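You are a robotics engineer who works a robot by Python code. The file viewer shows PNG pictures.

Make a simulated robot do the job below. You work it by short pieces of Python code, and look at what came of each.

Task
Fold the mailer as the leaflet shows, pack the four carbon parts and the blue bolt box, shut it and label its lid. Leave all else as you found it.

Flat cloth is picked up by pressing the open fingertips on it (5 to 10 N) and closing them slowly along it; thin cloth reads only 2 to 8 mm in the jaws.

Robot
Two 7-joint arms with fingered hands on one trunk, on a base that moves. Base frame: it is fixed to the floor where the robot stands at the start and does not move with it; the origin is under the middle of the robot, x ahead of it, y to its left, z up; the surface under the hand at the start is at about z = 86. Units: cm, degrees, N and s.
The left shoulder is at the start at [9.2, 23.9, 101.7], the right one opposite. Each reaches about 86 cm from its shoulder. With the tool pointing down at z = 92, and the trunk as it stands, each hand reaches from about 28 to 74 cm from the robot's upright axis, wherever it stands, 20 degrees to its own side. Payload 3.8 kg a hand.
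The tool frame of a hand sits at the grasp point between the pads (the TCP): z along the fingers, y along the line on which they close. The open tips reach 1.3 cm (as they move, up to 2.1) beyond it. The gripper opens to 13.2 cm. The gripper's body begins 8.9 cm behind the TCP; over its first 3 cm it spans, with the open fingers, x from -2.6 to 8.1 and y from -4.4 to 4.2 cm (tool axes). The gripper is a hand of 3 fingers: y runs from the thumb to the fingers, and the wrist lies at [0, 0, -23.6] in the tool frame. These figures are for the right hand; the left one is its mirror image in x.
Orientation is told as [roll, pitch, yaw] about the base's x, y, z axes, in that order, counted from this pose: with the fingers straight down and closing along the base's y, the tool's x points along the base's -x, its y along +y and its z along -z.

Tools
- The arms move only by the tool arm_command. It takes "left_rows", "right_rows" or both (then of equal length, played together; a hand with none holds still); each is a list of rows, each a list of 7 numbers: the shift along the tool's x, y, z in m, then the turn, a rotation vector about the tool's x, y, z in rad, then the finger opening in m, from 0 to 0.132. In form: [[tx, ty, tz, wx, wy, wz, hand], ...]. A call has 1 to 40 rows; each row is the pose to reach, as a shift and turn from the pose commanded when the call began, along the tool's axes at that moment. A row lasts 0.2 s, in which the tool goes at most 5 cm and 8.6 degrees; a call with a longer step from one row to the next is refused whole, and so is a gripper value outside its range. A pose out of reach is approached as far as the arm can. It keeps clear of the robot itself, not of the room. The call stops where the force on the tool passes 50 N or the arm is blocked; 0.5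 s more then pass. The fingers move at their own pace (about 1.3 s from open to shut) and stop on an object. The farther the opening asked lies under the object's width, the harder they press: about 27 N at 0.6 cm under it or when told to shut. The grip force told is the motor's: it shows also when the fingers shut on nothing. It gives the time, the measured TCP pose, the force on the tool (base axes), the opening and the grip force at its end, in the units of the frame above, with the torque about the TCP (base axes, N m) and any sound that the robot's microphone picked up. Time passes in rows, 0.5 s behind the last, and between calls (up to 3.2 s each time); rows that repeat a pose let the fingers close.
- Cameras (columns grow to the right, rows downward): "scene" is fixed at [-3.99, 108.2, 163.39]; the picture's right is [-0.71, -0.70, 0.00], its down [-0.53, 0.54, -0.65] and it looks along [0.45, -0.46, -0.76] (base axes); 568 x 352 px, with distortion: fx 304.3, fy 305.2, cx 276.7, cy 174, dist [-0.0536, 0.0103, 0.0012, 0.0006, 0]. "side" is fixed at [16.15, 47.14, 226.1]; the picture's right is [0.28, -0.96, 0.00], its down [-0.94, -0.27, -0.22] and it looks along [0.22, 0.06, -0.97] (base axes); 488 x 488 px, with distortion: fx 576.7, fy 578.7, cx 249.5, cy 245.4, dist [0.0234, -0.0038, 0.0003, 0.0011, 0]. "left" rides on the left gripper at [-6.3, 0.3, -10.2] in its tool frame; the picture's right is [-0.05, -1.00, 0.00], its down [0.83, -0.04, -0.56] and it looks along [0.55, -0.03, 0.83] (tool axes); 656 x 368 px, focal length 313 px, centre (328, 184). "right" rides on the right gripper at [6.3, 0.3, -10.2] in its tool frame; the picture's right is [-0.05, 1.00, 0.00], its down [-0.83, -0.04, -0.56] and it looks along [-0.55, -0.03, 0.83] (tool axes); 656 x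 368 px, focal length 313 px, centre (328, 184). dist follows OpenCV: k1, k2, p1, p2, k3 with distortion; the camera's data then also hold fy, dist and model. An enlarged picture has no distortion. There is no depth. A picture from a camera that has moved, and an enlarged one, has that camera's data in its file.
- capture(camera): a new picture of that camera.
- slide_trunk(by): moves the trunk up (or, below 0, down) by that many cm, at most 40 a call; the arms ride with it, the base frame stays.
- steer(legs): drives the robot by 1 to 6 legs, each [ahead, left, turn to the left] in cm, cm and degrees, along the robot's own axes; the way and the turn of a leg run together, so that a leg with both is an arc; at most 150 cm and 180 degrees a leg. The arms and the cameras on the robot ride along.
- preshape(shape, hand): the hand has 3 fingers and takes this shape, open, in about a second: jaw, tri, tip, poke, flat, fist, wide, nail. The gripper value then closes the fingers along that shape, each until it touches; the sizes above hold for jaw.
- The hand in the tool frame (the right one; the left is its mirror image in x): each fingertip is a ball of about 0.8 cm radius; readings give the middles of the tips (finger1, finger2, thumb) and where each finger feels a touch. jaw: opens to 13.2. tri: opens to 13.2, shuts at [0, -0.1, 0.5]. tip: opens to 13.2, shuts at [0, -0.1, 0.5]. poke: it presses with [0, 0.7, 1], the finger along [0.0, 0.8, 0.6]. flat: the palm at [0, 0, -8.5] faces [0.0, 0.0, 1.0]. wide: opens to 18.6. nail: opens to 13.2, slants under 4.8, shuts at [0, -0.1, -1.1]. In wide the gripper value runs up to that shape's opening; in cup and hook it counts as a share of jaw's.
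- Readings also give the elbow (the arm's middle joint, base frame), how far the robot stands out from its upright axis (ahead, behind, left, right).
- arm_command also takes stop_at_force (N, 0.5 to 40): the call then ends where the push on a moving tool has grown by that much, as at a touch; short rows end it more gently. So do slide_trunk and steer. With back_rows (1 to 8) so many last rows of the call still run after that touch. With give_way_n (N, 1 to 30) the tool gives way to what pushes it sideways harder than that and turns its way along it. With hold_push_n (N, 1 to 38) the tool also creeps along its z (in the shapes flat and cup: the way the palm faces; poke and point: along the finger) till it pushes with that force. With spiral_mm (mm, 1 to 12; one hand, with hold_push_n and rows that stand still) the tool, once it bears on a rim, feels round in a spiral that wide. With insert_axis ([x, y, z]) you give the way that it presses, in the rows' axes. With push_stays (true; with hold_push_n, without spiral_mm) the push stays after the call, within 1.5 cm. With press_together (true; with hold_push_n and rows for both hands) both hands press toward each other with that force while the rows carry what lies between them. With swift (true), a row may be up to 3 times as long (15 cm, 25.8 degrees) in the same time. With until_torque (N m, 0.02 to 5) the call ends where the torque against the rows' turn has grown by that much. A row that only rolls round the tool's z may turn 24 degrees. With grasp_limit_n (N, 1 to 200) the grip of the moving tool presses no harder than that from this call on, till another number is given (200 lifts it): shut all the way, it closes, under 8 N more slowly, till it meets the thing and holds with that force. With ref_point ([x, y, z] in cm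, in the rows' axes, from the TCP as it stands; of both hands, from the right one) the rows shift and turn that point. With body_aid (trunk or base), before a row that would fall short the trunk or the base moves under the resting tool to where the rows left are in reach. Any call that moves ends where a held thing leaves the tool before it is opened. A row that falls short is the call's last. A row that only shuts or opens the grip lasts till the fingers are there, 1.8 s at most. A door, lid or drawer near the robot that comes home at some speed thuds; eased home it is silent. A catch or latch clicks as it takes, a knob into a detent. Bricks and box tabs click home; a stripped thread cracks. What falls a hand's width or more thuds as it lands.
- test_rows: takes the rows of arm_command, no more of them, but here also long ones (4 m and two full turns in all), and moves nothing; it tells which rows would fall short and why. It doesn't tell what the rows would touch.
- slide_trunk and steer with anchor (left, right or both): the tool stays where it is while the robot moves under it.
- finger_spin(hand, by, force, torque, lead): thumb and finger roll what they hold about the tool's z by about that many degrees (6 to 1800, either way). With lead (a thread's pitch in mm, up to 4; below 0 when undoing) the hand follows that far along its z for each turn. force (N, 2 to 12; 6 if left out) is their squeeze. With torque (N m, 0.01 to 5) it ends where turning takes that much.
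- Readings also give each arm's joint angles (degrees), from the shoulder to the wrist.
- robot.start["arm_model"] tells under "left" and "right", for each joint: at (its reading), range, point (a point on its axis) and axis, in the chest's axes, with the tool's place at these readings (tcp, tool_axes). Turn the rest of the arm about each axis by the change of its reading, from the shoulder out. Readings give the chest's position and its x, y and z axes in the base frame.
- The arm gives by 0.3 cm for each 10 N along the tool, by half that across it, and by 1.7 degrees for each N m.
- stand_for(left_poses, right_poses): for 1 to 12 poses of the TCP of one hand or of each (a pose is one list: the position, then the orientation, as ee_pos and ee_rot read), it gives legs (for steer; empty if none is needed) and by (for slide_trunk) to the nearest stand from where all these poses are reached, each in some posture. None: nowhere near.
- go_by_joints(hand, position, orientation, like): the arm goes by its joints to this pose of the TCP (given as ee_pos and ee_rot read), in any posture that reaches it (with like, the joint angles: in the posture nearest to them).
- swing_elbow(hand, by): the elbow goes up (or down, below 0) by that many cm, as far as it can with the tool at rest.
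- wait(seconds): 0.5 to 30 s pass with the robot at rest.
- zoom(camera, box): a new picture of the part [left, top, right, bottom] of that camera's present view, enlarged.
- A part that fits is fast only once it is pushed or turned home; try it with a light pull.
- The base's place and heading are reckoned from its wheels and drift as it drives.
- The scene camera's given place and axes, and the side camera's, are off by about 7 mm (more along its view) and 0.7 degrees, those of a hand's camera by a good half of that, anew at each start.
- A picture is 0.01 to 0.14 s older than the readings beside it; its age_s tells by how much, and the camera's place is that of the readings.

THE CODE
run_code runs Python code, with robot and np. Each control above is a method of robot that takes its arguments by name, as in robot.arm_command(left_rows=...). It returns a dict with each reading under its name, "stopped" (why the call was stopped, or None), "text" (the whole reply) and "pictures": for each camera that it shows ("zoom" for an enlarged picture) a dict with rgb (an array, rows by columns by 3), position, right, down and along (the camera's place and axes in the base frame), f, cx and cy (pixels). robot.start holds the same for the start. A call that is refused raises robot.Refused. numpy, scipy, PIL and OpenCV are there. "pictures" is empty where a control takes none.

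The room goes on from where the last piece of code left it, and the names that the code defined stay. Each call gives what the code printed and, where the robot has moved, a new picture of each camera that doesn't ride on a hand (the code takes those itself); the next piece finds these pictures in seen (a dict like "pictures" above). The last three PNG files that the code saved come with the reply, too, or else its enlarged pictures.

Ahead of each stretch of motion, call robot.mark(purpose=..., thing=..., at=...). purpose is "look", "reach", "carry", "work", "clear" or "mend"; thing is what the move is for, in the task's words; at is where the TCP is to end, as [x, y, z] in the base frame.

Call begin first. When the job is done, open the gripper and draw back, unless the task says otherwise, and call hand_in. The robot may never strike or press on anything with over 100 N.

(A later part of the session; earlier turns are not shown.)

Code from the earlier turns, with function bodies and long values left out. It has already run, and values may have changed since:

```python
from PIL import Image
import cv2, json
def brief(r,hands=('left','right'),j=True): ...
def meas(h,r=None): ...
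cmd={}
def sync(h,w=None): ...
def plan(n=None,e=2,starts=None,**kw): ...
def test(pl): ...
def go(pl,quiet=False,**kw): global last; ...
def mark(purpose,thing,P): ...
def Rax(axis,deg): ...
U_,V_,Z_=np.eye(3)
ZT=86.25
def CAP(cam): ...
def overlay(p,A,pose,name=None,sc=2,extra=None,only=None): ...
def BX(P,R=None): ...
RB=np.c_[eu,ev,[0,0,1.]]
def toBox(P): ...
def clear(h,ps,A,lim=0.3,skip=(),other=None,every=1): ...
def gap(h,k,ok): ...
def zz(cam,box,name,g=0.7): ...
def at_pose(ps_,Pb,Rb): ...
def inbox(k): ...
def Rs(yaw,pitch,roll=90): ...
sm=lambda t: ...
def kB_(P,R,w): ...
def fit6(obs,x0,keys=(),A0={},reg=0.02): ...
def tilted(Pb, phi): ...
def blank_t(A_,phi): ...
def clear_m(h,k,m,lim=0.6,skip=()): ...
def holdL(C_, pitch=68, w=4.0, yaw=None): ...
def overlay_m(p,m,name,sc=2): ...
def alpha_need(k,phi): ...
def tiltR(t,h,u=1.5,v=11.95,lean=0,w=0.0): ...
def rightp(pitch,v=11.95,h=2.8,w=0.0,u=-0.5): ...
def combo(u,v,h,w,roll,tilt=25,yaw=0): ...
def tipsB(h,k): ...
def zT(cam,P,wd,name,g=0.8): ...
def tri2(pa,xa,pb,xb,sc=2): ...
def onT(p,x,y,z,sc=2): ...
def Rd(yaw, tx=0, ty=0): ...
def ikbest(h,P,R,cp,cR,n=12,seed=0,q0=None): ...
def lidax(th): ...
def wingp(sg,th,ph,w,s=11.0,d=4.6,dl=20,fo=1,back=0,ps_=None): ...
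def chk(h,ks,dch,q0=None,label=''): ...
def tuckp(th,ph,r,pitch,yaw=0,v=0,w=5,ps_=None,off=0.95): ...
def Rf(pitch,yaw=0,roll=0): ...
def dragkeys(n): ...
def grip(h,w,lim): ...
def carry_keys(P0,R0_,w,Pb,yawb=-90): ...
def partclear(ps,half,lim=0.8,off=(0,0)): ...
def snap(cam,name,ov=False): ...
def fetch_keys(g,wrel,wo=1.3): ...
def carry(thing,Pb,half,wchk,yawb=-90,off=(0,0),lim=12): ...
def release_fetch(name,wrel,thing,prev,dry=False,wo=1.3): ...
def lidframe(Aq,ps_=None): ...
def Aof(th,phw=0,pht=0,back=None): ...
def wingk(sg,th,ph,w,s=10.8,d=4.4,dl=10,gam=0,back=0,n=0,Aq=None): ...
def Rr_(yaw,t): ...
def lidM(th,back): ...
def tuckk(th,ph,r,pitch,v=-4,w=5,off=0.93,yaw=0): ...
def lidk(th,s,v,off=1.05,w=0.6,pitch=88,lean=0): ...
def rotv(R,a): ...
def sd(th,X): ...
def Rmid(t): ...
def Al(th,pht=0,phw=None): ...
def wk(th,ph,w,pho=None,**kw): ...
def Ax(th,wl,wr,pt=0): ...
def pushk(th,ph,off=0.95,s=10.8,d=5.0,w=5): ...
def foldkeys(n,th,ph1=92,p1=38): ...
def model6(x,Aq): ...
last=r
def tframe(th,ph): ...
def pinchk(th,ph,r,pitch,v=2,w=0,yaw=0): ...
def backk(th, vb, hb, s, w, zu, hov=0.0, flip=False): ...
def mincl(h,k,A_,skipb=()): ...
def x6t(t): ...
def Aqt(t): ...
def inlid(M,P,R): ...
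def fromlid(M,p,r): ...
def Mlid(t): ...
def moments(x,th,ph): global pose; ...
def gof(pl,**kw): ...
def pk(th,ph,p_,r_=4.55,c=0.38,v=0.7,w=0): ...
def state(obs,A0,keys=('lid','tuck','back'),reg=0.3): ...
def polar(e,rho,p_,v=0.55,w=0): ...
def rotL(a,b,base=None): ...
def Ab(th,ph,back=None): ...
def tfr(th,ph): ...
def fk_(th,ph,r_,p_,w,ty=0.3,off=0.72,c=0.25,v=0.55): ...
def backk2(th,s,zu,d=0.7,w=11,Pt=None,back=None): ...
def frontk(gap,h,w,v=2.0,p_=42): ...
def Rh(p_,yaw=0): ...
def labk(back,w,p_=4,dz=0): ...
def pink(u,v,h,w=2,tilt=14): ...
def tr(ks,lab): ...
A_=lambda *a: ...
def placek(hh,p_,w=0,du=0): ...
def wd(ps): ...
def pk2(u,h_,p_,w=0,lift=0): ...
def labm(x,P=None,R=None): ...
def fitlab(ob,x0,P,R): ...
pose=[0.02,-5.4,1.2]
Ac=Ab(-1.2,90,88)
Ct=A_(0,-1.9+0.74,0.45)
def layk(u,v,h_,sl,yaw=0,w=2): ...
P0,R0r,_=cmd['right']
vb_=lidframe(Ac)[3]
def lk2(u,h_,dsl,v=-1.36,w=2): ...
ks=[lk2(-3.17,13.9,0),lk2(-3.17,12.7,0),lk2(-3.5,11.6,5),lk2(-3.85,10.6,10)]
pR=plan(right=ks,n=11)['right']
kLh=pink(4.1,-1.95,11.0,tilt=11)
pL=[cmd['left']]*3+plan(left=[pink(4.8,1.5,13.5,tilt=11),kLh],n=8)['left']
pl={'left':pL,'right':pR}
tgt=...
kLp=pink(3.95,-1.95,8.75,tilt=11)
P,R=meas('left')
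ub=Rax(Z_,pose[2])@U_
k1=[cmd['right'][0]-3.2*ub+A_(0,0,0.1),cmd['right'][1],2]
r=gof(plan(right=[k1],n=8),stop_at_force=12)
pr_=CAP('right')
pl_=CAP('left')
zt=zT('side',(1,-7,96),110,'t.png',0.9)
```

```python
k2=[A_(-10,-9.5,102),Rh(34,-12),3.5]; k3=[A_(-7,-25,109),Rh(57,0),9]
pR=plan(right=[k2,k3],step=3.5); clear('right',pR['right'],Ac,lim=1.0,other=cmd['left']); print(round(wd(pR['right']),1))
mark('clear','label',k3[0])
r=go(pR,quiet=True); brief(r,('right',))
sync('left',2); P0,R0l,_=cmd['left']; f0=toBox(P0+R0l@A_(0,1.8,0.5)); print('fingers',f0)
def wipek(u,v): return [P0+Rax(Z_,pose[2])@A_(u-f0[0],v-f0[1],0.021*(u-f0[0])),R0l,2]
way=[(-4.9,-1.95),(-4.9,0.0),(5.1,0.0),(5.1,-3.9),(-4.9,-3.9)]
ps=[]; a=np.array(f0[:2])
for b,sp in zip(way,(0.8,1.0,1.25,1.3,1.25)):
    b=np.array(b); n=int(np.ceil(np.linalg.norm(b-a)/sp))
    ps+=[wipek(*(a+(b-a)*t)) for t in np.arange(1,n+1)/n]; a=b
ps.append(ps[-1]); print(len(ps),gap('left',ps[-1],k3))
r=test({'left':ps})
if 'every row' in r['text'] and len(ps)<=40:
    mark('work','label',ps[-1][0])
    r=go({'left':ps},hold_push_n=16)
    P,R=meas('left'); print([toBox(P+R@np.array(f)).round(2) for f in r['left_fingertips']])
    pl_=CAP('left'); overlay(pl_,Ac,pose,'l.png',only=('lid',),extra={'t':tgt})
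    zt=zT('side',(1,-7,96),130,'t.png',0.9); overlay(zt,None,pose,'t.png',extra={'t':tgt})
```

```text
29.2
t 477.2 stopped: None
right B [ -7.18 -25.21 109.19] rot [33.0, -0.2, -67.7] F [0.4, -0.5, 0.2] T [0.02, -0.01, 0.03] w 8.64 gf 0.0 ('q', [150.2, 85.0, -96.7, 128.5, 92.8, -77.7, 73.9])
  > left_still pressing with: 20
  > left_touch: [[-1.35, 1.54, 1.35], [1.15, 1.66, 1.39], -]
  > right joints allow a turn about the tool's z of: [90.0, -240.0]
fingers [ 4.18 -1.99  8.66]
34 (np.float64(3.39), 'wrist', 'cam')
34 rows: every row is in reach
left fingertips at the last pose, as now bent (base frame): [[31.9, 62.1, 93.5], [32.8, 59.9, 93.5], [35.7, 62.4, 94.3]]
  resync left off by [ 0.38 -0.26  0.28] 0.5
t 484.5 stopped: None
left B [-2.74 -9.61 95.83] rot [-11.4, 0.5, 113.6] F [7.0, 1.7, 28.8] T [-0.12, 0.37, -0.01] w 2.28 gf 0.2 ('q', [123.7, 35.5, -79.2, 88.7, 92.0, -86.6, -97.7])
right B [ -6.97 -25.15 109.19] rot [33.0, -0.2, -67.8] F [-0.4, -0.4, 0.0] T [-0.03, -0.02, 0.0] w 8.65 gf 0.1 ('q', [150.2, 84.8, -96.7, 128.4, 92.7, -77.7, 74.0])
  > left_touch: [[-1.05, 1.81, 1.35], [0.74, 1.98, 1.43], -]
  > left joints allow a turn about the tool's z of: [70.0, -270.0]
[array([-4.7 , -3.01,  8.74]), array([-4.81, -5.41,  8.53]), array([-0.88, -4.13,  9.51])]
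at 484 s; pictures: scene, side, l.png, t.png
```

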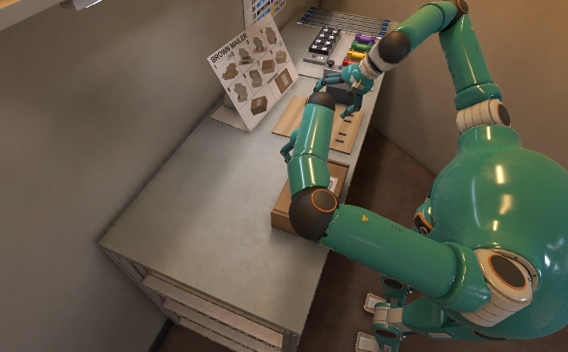

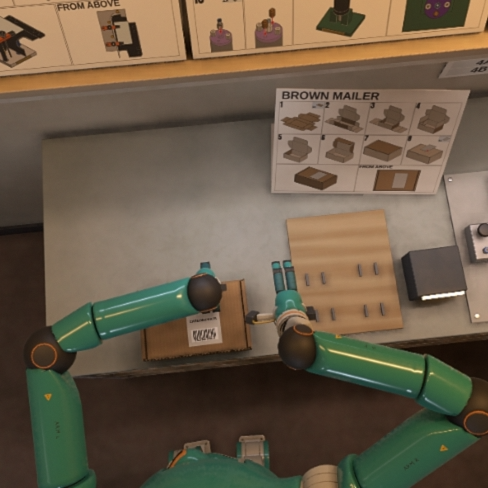

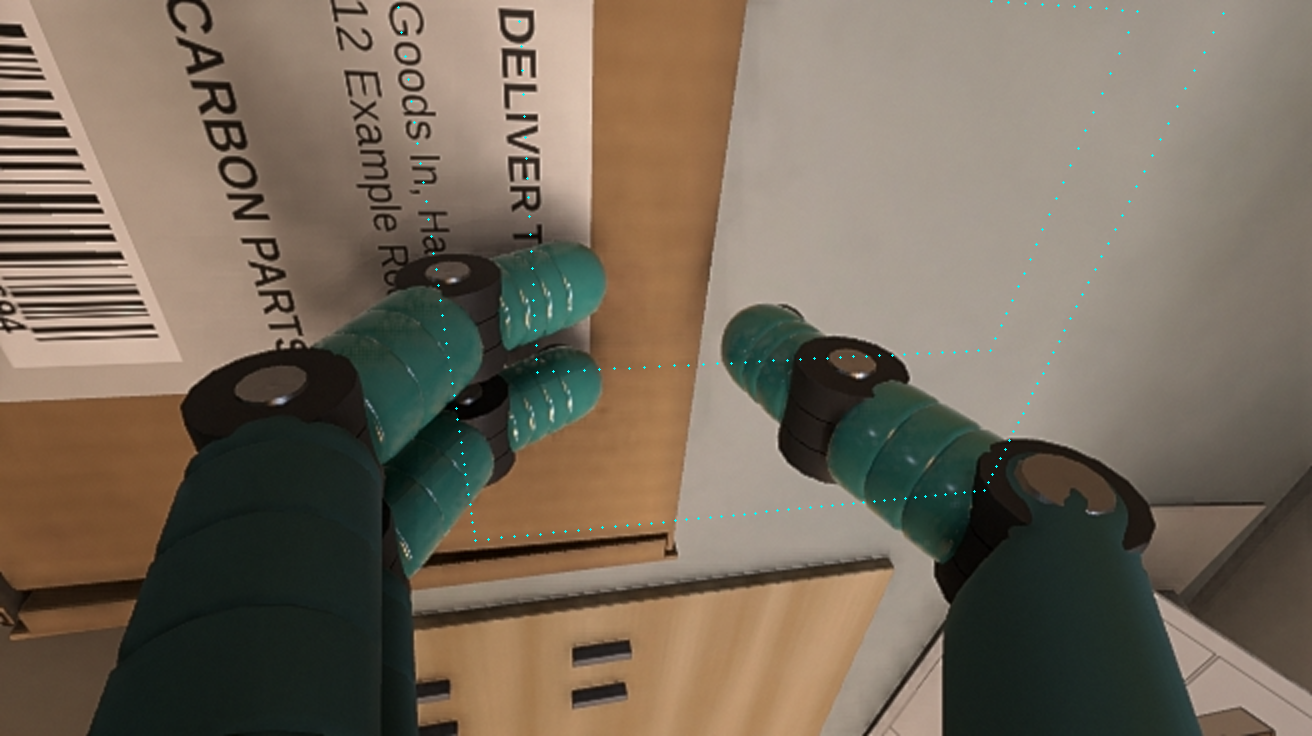

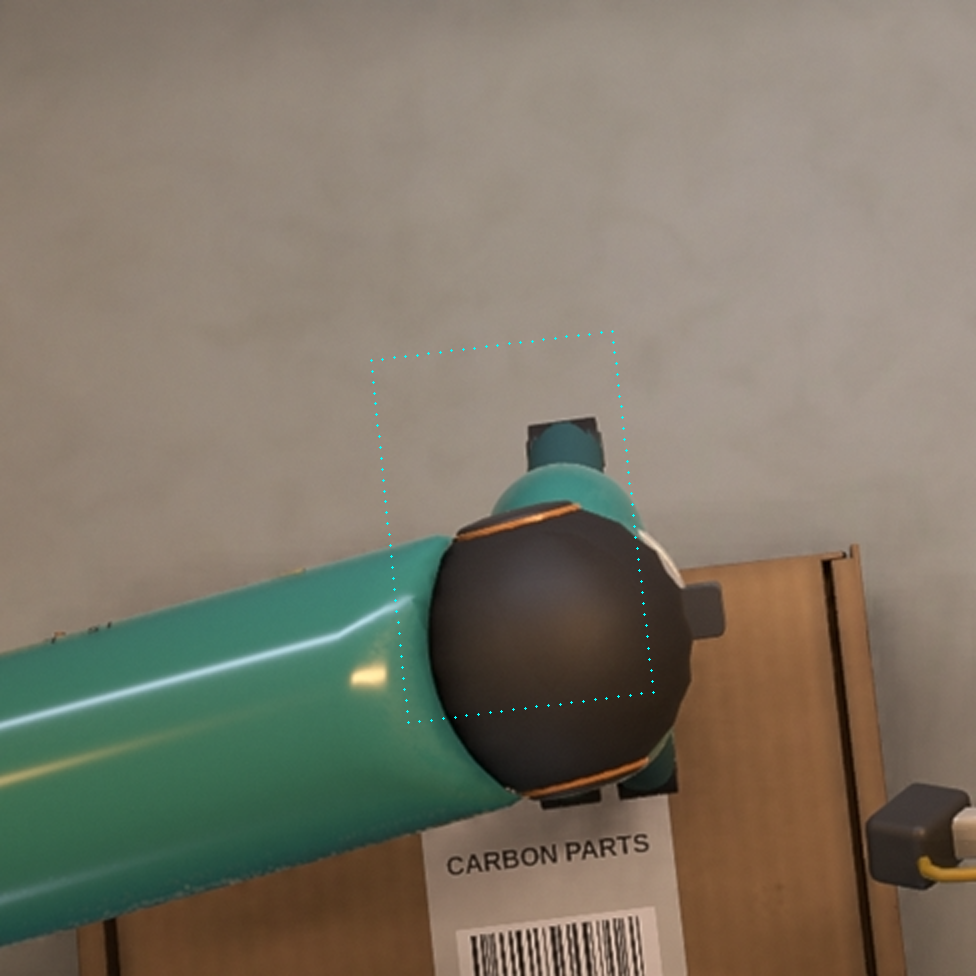

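```python
zb=zT('side',(-11,-6,92),150,'t.png',0.9)
zs=zT('scene',(-12,-5,92),110,'s.png',0.9)
zl=zz('left',(0,130,330,330),'l.png',0.9)
print(RB.T@np.array(last['left_force']),last['left_fingertips'])
```

```text
[ 7.12 -1.08 28.8 ] [[-1.16, 1.97, 0.45], [1.24, 2.13, 0.65], [-0.02, -1.92, 0.46]]
at 484 s; pictures: t.png, s.png, l.png
```

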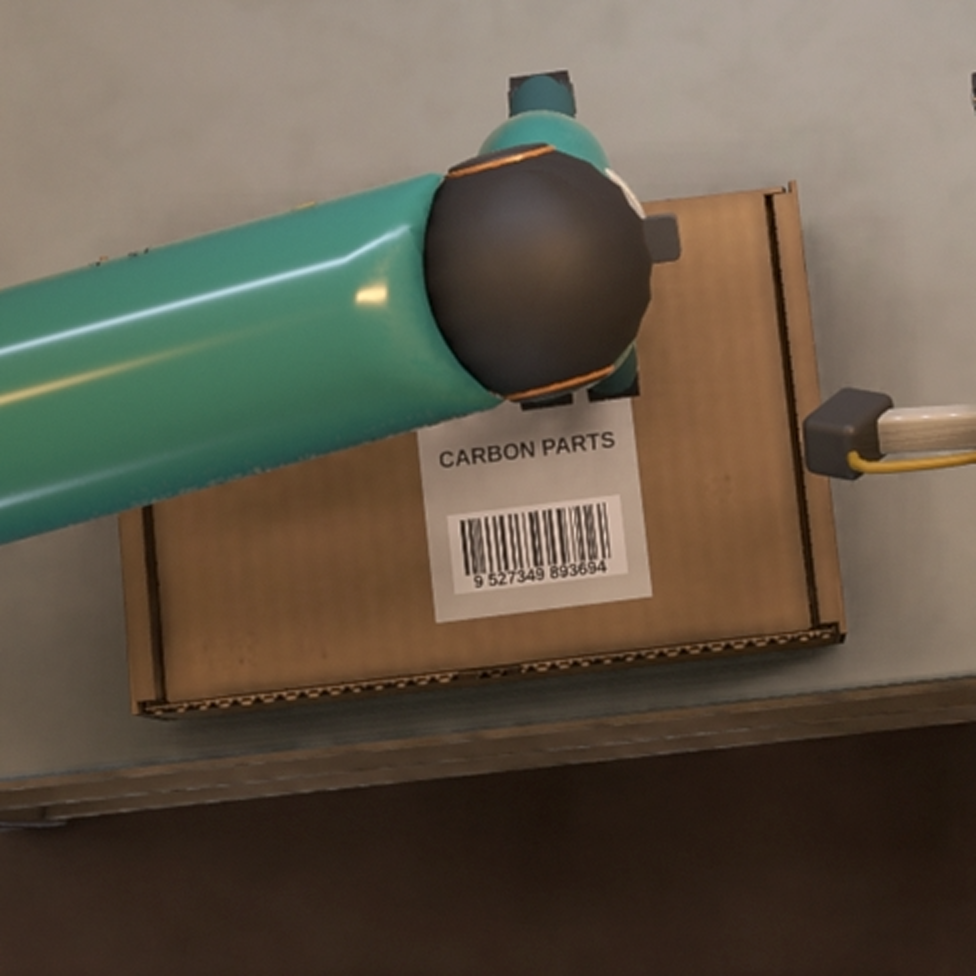

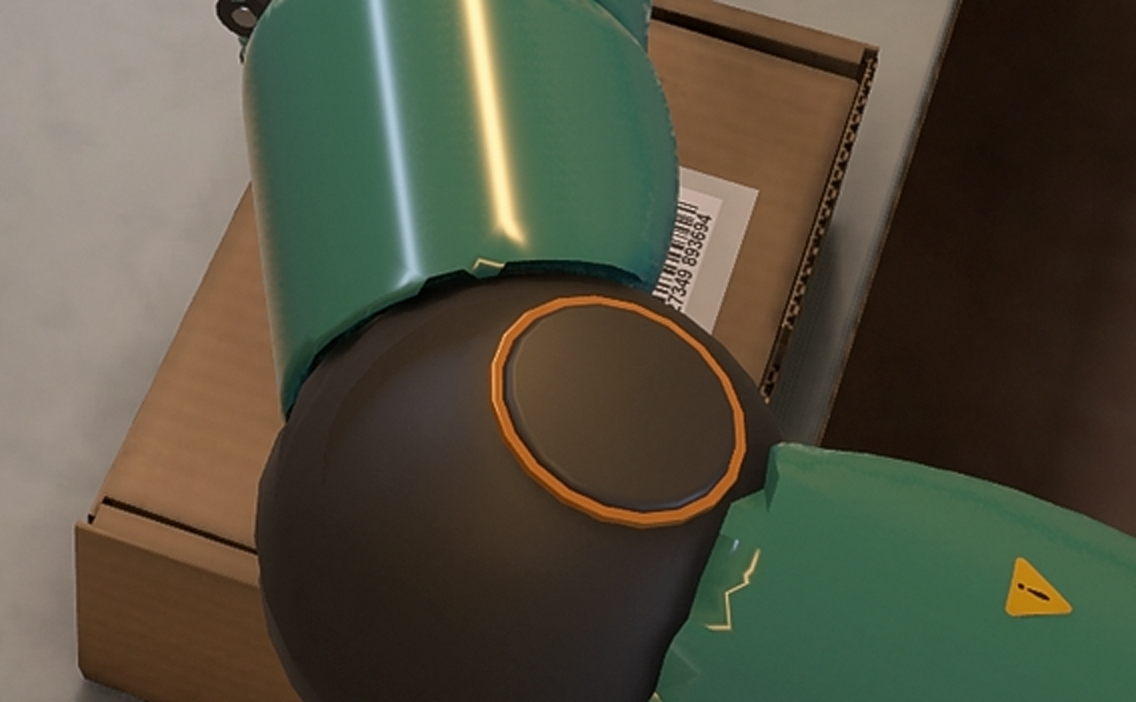

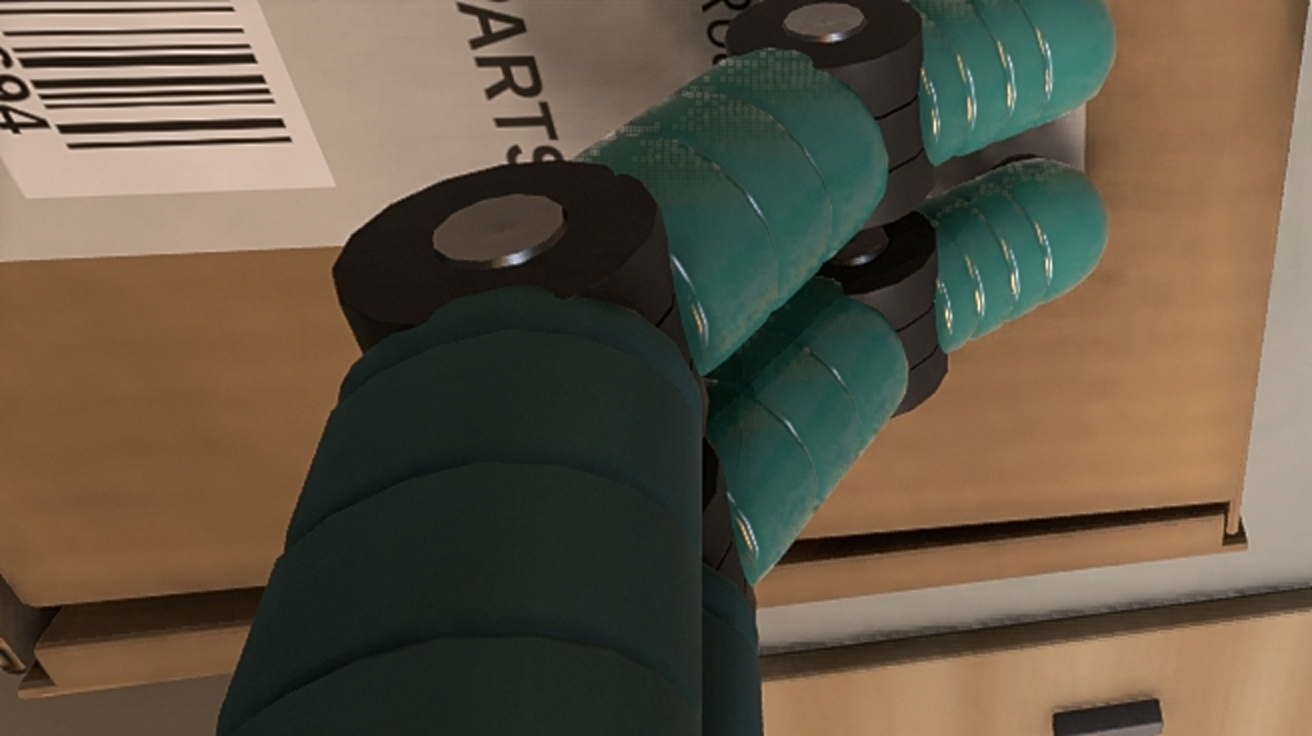

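```python
P0,R0l,_=cmd['left']
k1=[P0+A_(0.3,0,3.5),R0l,2.3]; k2=[P0+A_(0,6,9),Rax(Z_,6)@R0l,5.5]; k3=[A_(-4,19,111),Rax(Z_,25)@R0l,9]
pL=plan(left=[k1,k2,k3],step=3.5,e=3); r=test(pL)
if 'every row' in r['text']:
    mark('clear','label',k3[0])
    r=go(pL)
    pl_=CAP('left'); Image.fromarray(cv2.resize(pl_['rgb'],None,fx=2,fy=2,interpolation=cv2.INTER_CUBIC)).save('l.png')
    zb=zT('side',(-10,-6,92),150,'t.png',0.9)
    zs=zT('scene',(-10,-5,92),130,'s.png',0.9)
```

```text
14 rows: every row is in reach
left fingertips at the last pose, as now bent (base frame): [[19.9, 87.0, 108.8], [21.6, 85.3, 108.6], [23.3, 89.0, 109.6]]
  resync left off by [-0.11  0.2  -1.35] 0.5
t 487.8 stopped: None
left B [ -4.11  19.2  109.65] rot [-11.4, 0.0, 138.6] F [0.1, -0.4, -0.1] T [-0.01, 0.01, -0.02] w 8.9 gf 0.1 ('q', [127.0, 77.1, -71.9, 101.7, 103.0, -103.6, -98.9])
right B [ -7.06 -25.21 109.16] rot [33.0, -0.2, -67.8] F [-0.5, 0.1, 0.1] T [-0.02, -0.01, -0.03] w 8.65 gf 0.0 ('q', [149.8, 84.7, -97.0, 128.5, 92.4, -77.4, 74.2])
  > left joints allow a turn about the tool's z of: [70.0, -270.0]
at 488 s; pictures: scene, side, l.png, t.png, s.png
```

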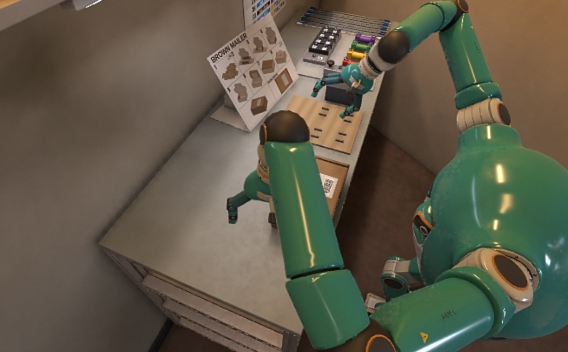

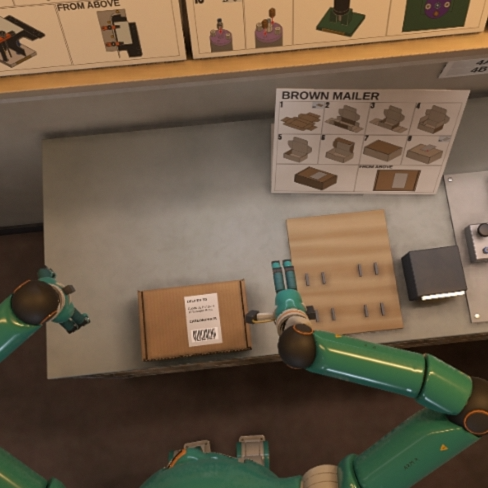

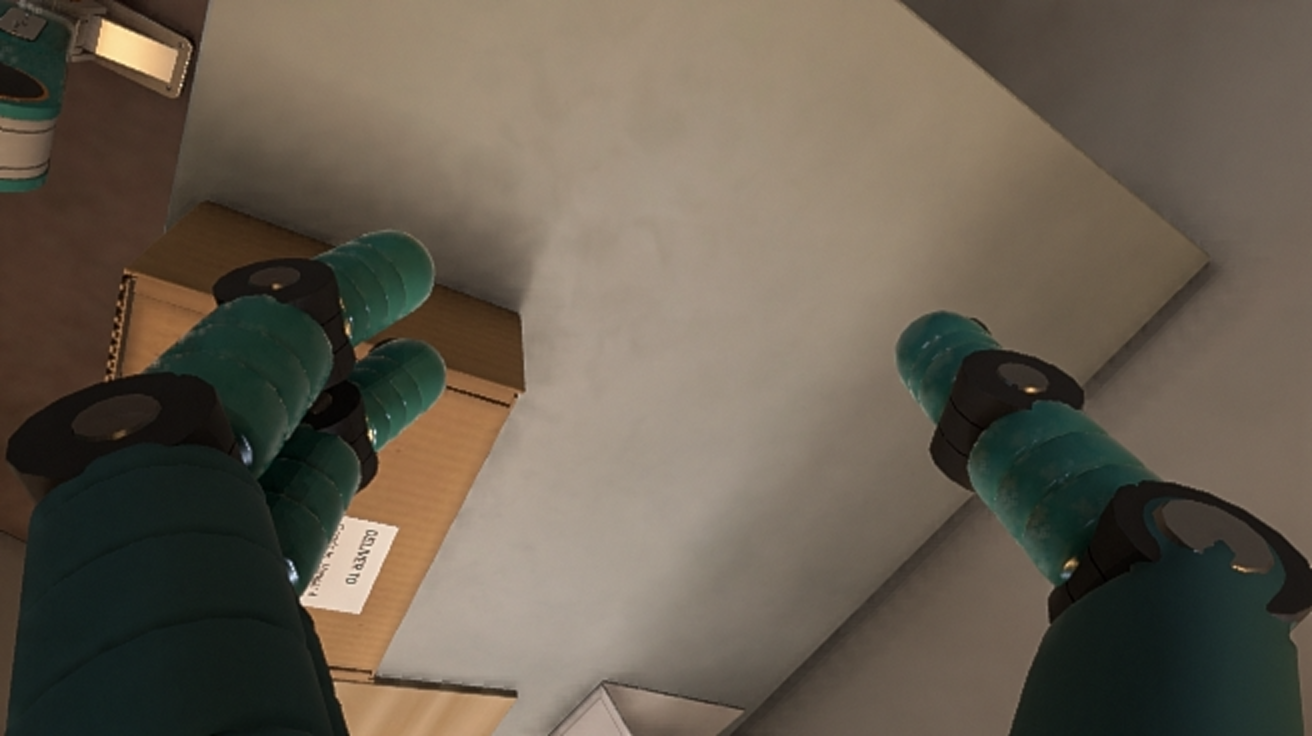

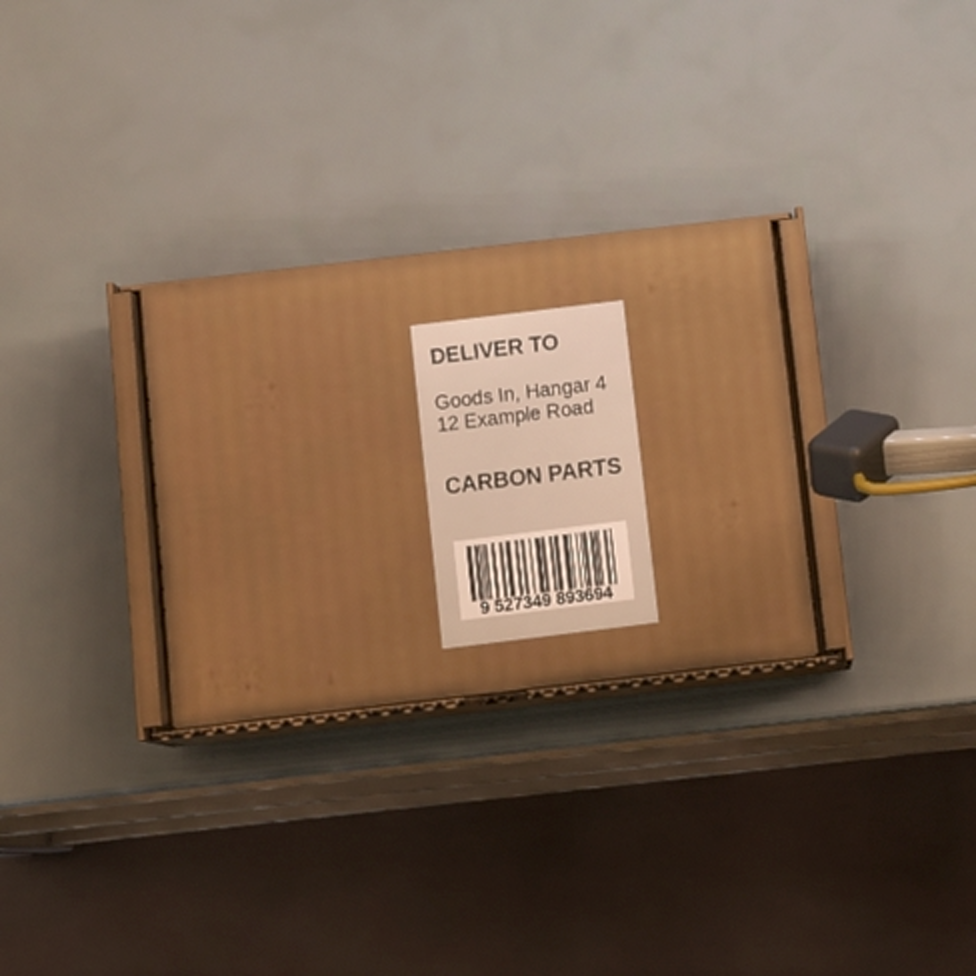

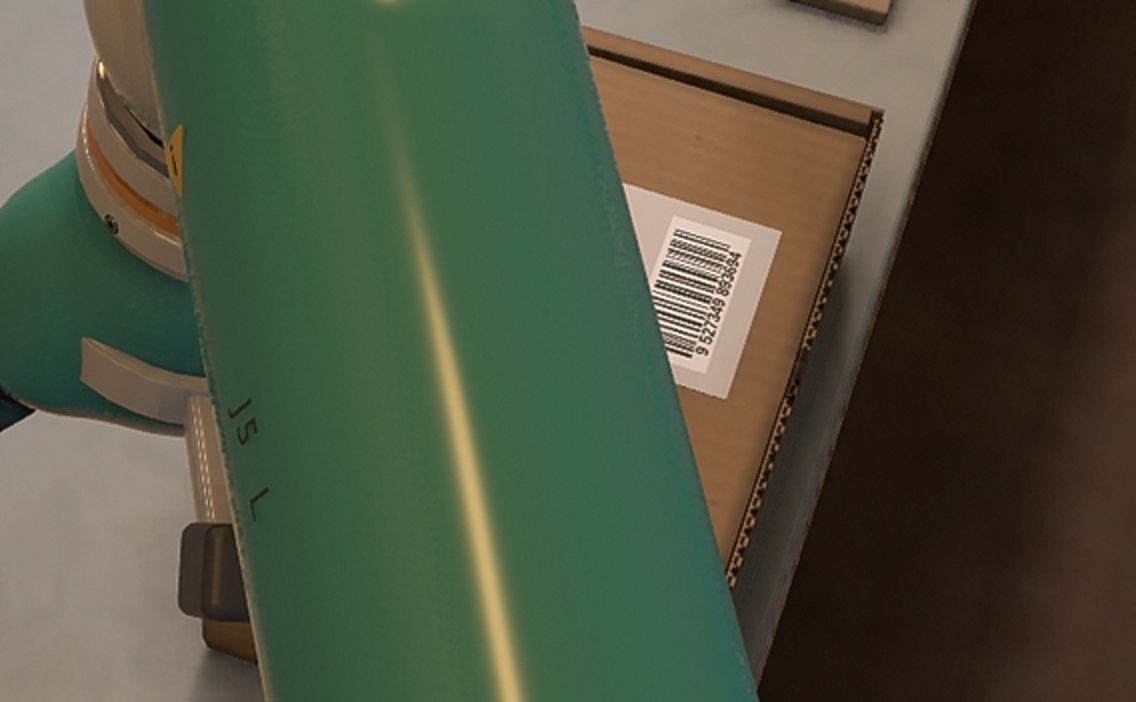

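```python
r=robot.wait(seconds=5); last=r; print(r['t'],[l for l in r['text'].split('\n') if 'sound' in l or 'heard' in l or 'touch' in l])
zb2=zT('side',(-10,-6,92),150,'t.png',0.9)
print('change in the box picture',np.abs(cv2.GaussianBlur(zb2['rgb'],(0,0),2).astype(float)-cv2.GaussianBlur(zb['rgb'],(0,0),2)).max())
obs=[(zb,'lid',3,770,217,2),(zb,'lid',0,141,287,2),(zb,'lid',1,173,727,2),(zb,'lid',2,815,658,2),(zb,'outR',1,803,208,2),(zb,'outL',1,106,284,2),(zb,'outL',2,138,740,2),(zb,'outR',2,853,660,2),(zb,'front',3,849,669,2)]
pose=[-9.5,-5.6,1.0]; x=fit6(obs,pose,keys=('back',),A0=Ab(-1.2,90,90),reg=1.0); pose=[float(a) for a in x[:3]]
c=np.array([toBox(onT(zb,*xy,ZT+h_)) for xy,h_ in (((410,325),7.85),((623,300),7.85),((658,622),7.65),((442,649),7.65))]); print(c.round(2),'centre',c.mean(0).round(2),'turn',np.degrees(np.arctan2(*(c[0]+c[1]-c[2]-c[3])[1::-1])).round(1))
print('front bottom corners u',BX((-8,12.4,0))[0].round(1),BX((-8,-12.4,0))[0].round(1))
a=robot.start['pictures']['side']['rgb']; b=robot.capture(camera='side')['pictures']['side']['rgb']
Image.fromarray(cv2.resize(np.hstack([a[60:420],b[60:420]]),None,fx=1.6,fy=1.6,interpolation=cv2.INTER_CUBIC)).save('cmp.png')
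a=robot.start['pictures']['scene']['rgb']; b=robot.capture(camera='scene')['pictures']['scene']['rgb']
Image.fromarray(cv2.resize(np.hstack([a[0:200,190:420],b[0:200,190:420]]),None,fx=3.2,fy=3.2,interpolation=cv2.INTER_CUBIC)).save('cmp2.png')
```

```text
492.8 []
change in the box picture 5.0
pose [-9.49 -5.63  0.39] about u -0.01 about v -0.0 dz 0.0 {'back': 90.9} res cm [0.09 0.08 0.12 0.13 0.16 0.2  0.15 0.17 0.37]
[[ 5.36  1.85  7.85]
 [ 5.42 -5.71  7.85]
 [-5.91 -5.81  7.65]
 [-6.01  1.73  7.65]] centre [-0.29 -1.98  7.75] turn 0.6
front bottom corners u -17.6 -17.4
at 493 s; pictures: scene, side, t.png, cmp.png, cmp2.png
```

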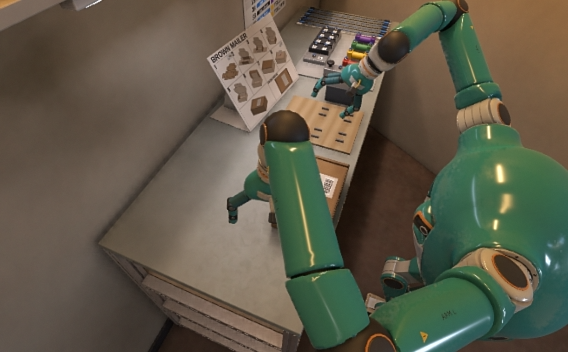

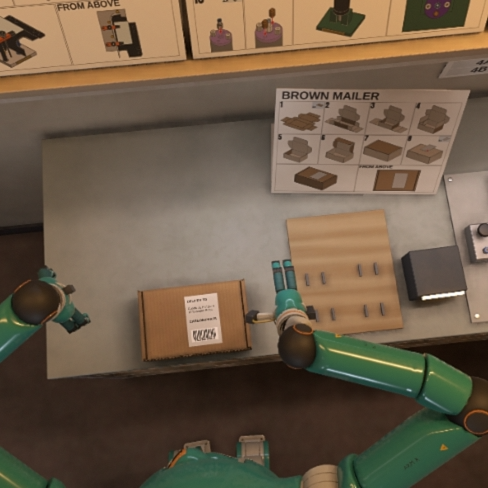

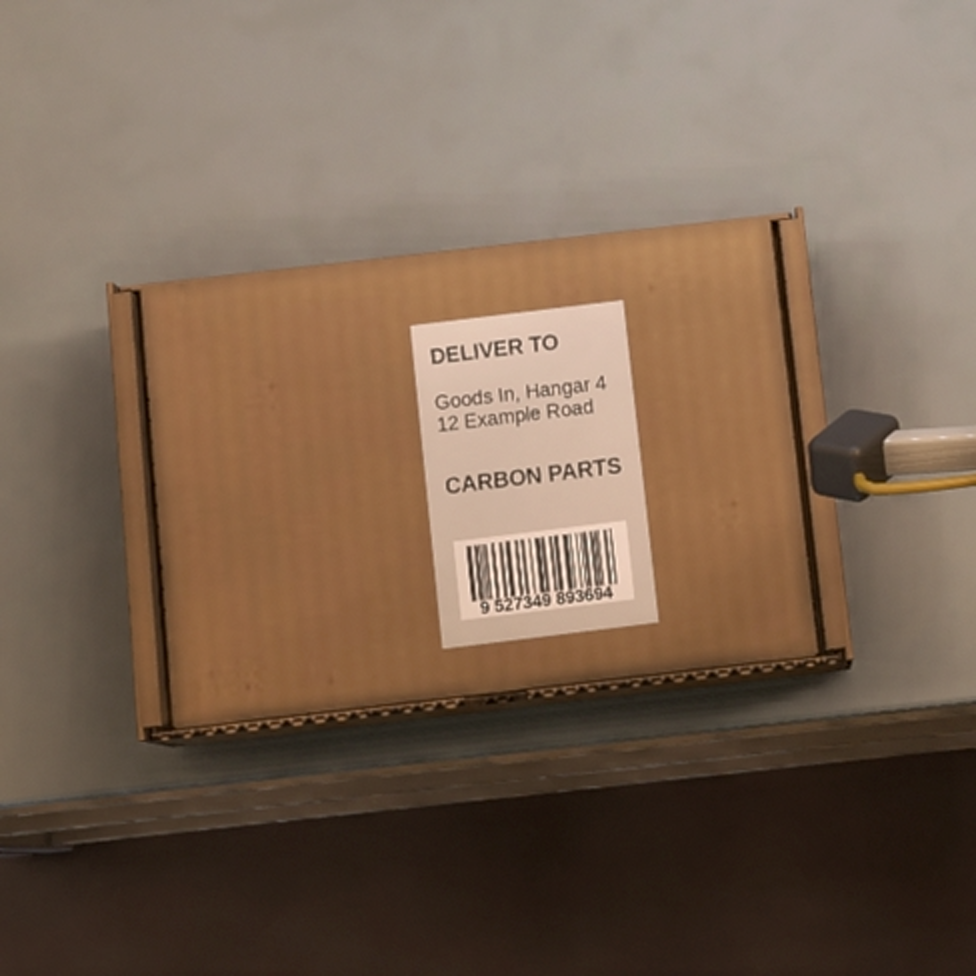

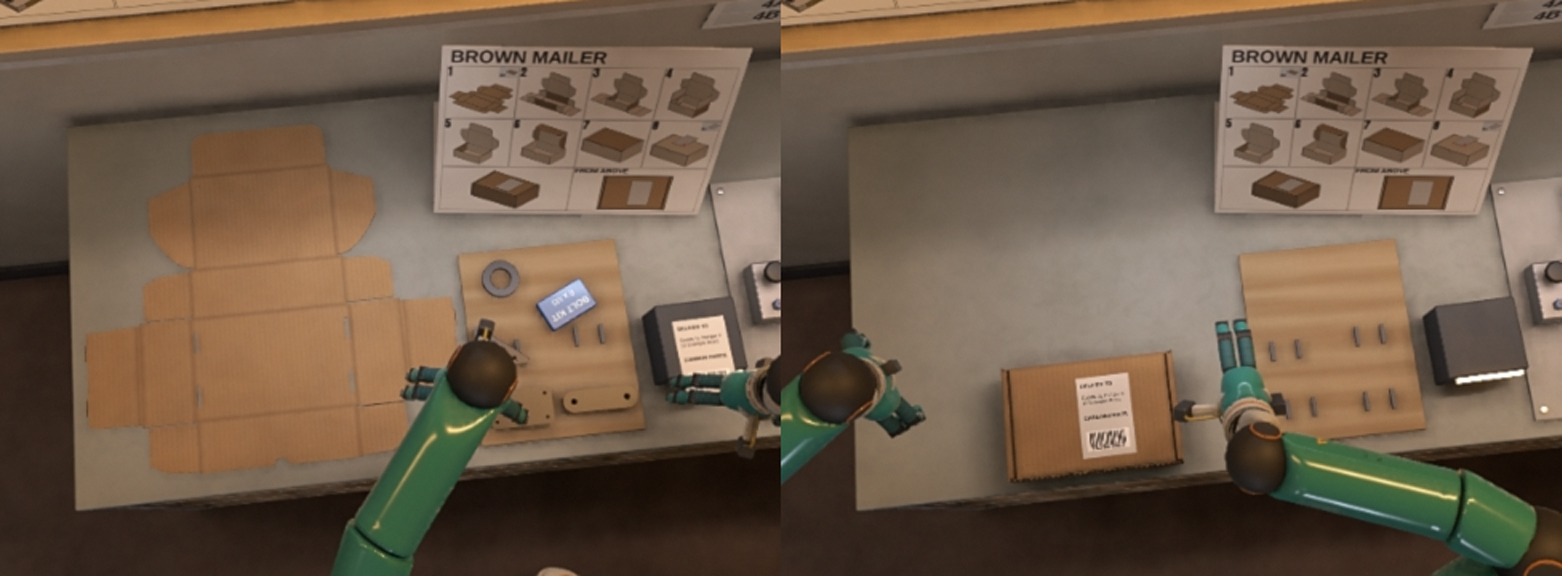

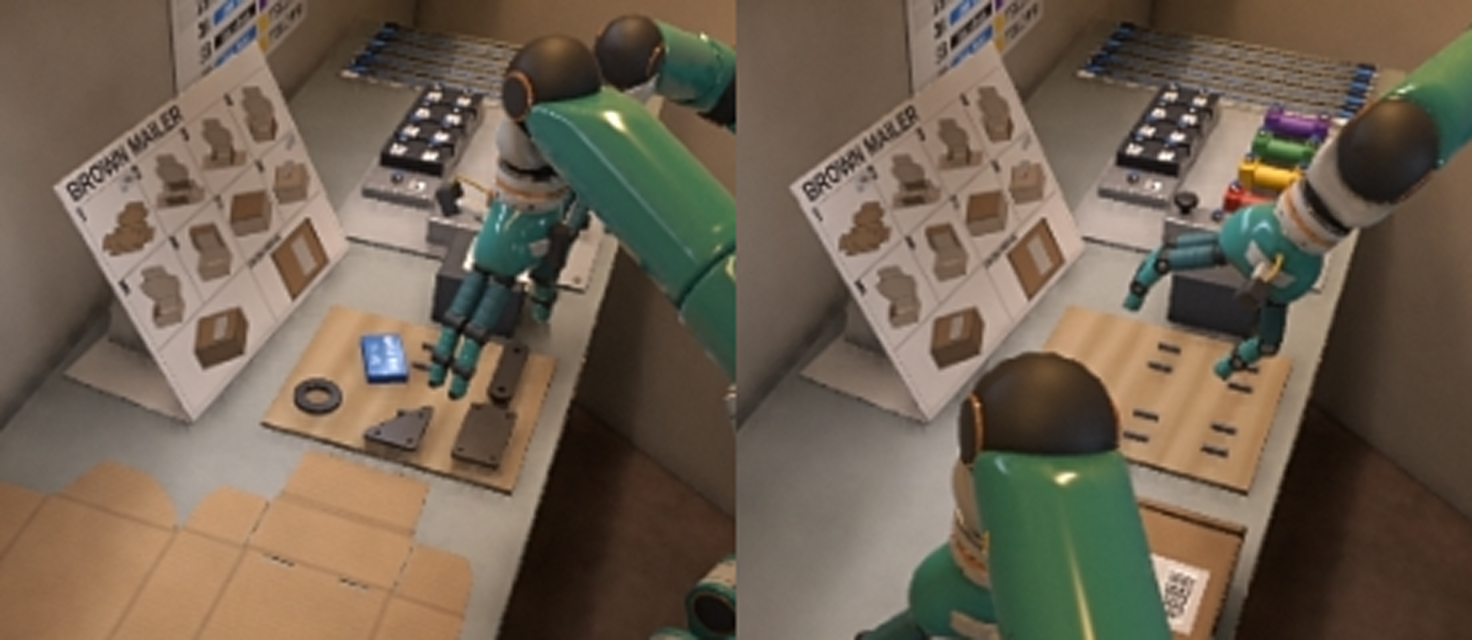

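Request:
hand_in()

```text
Handed in.
```

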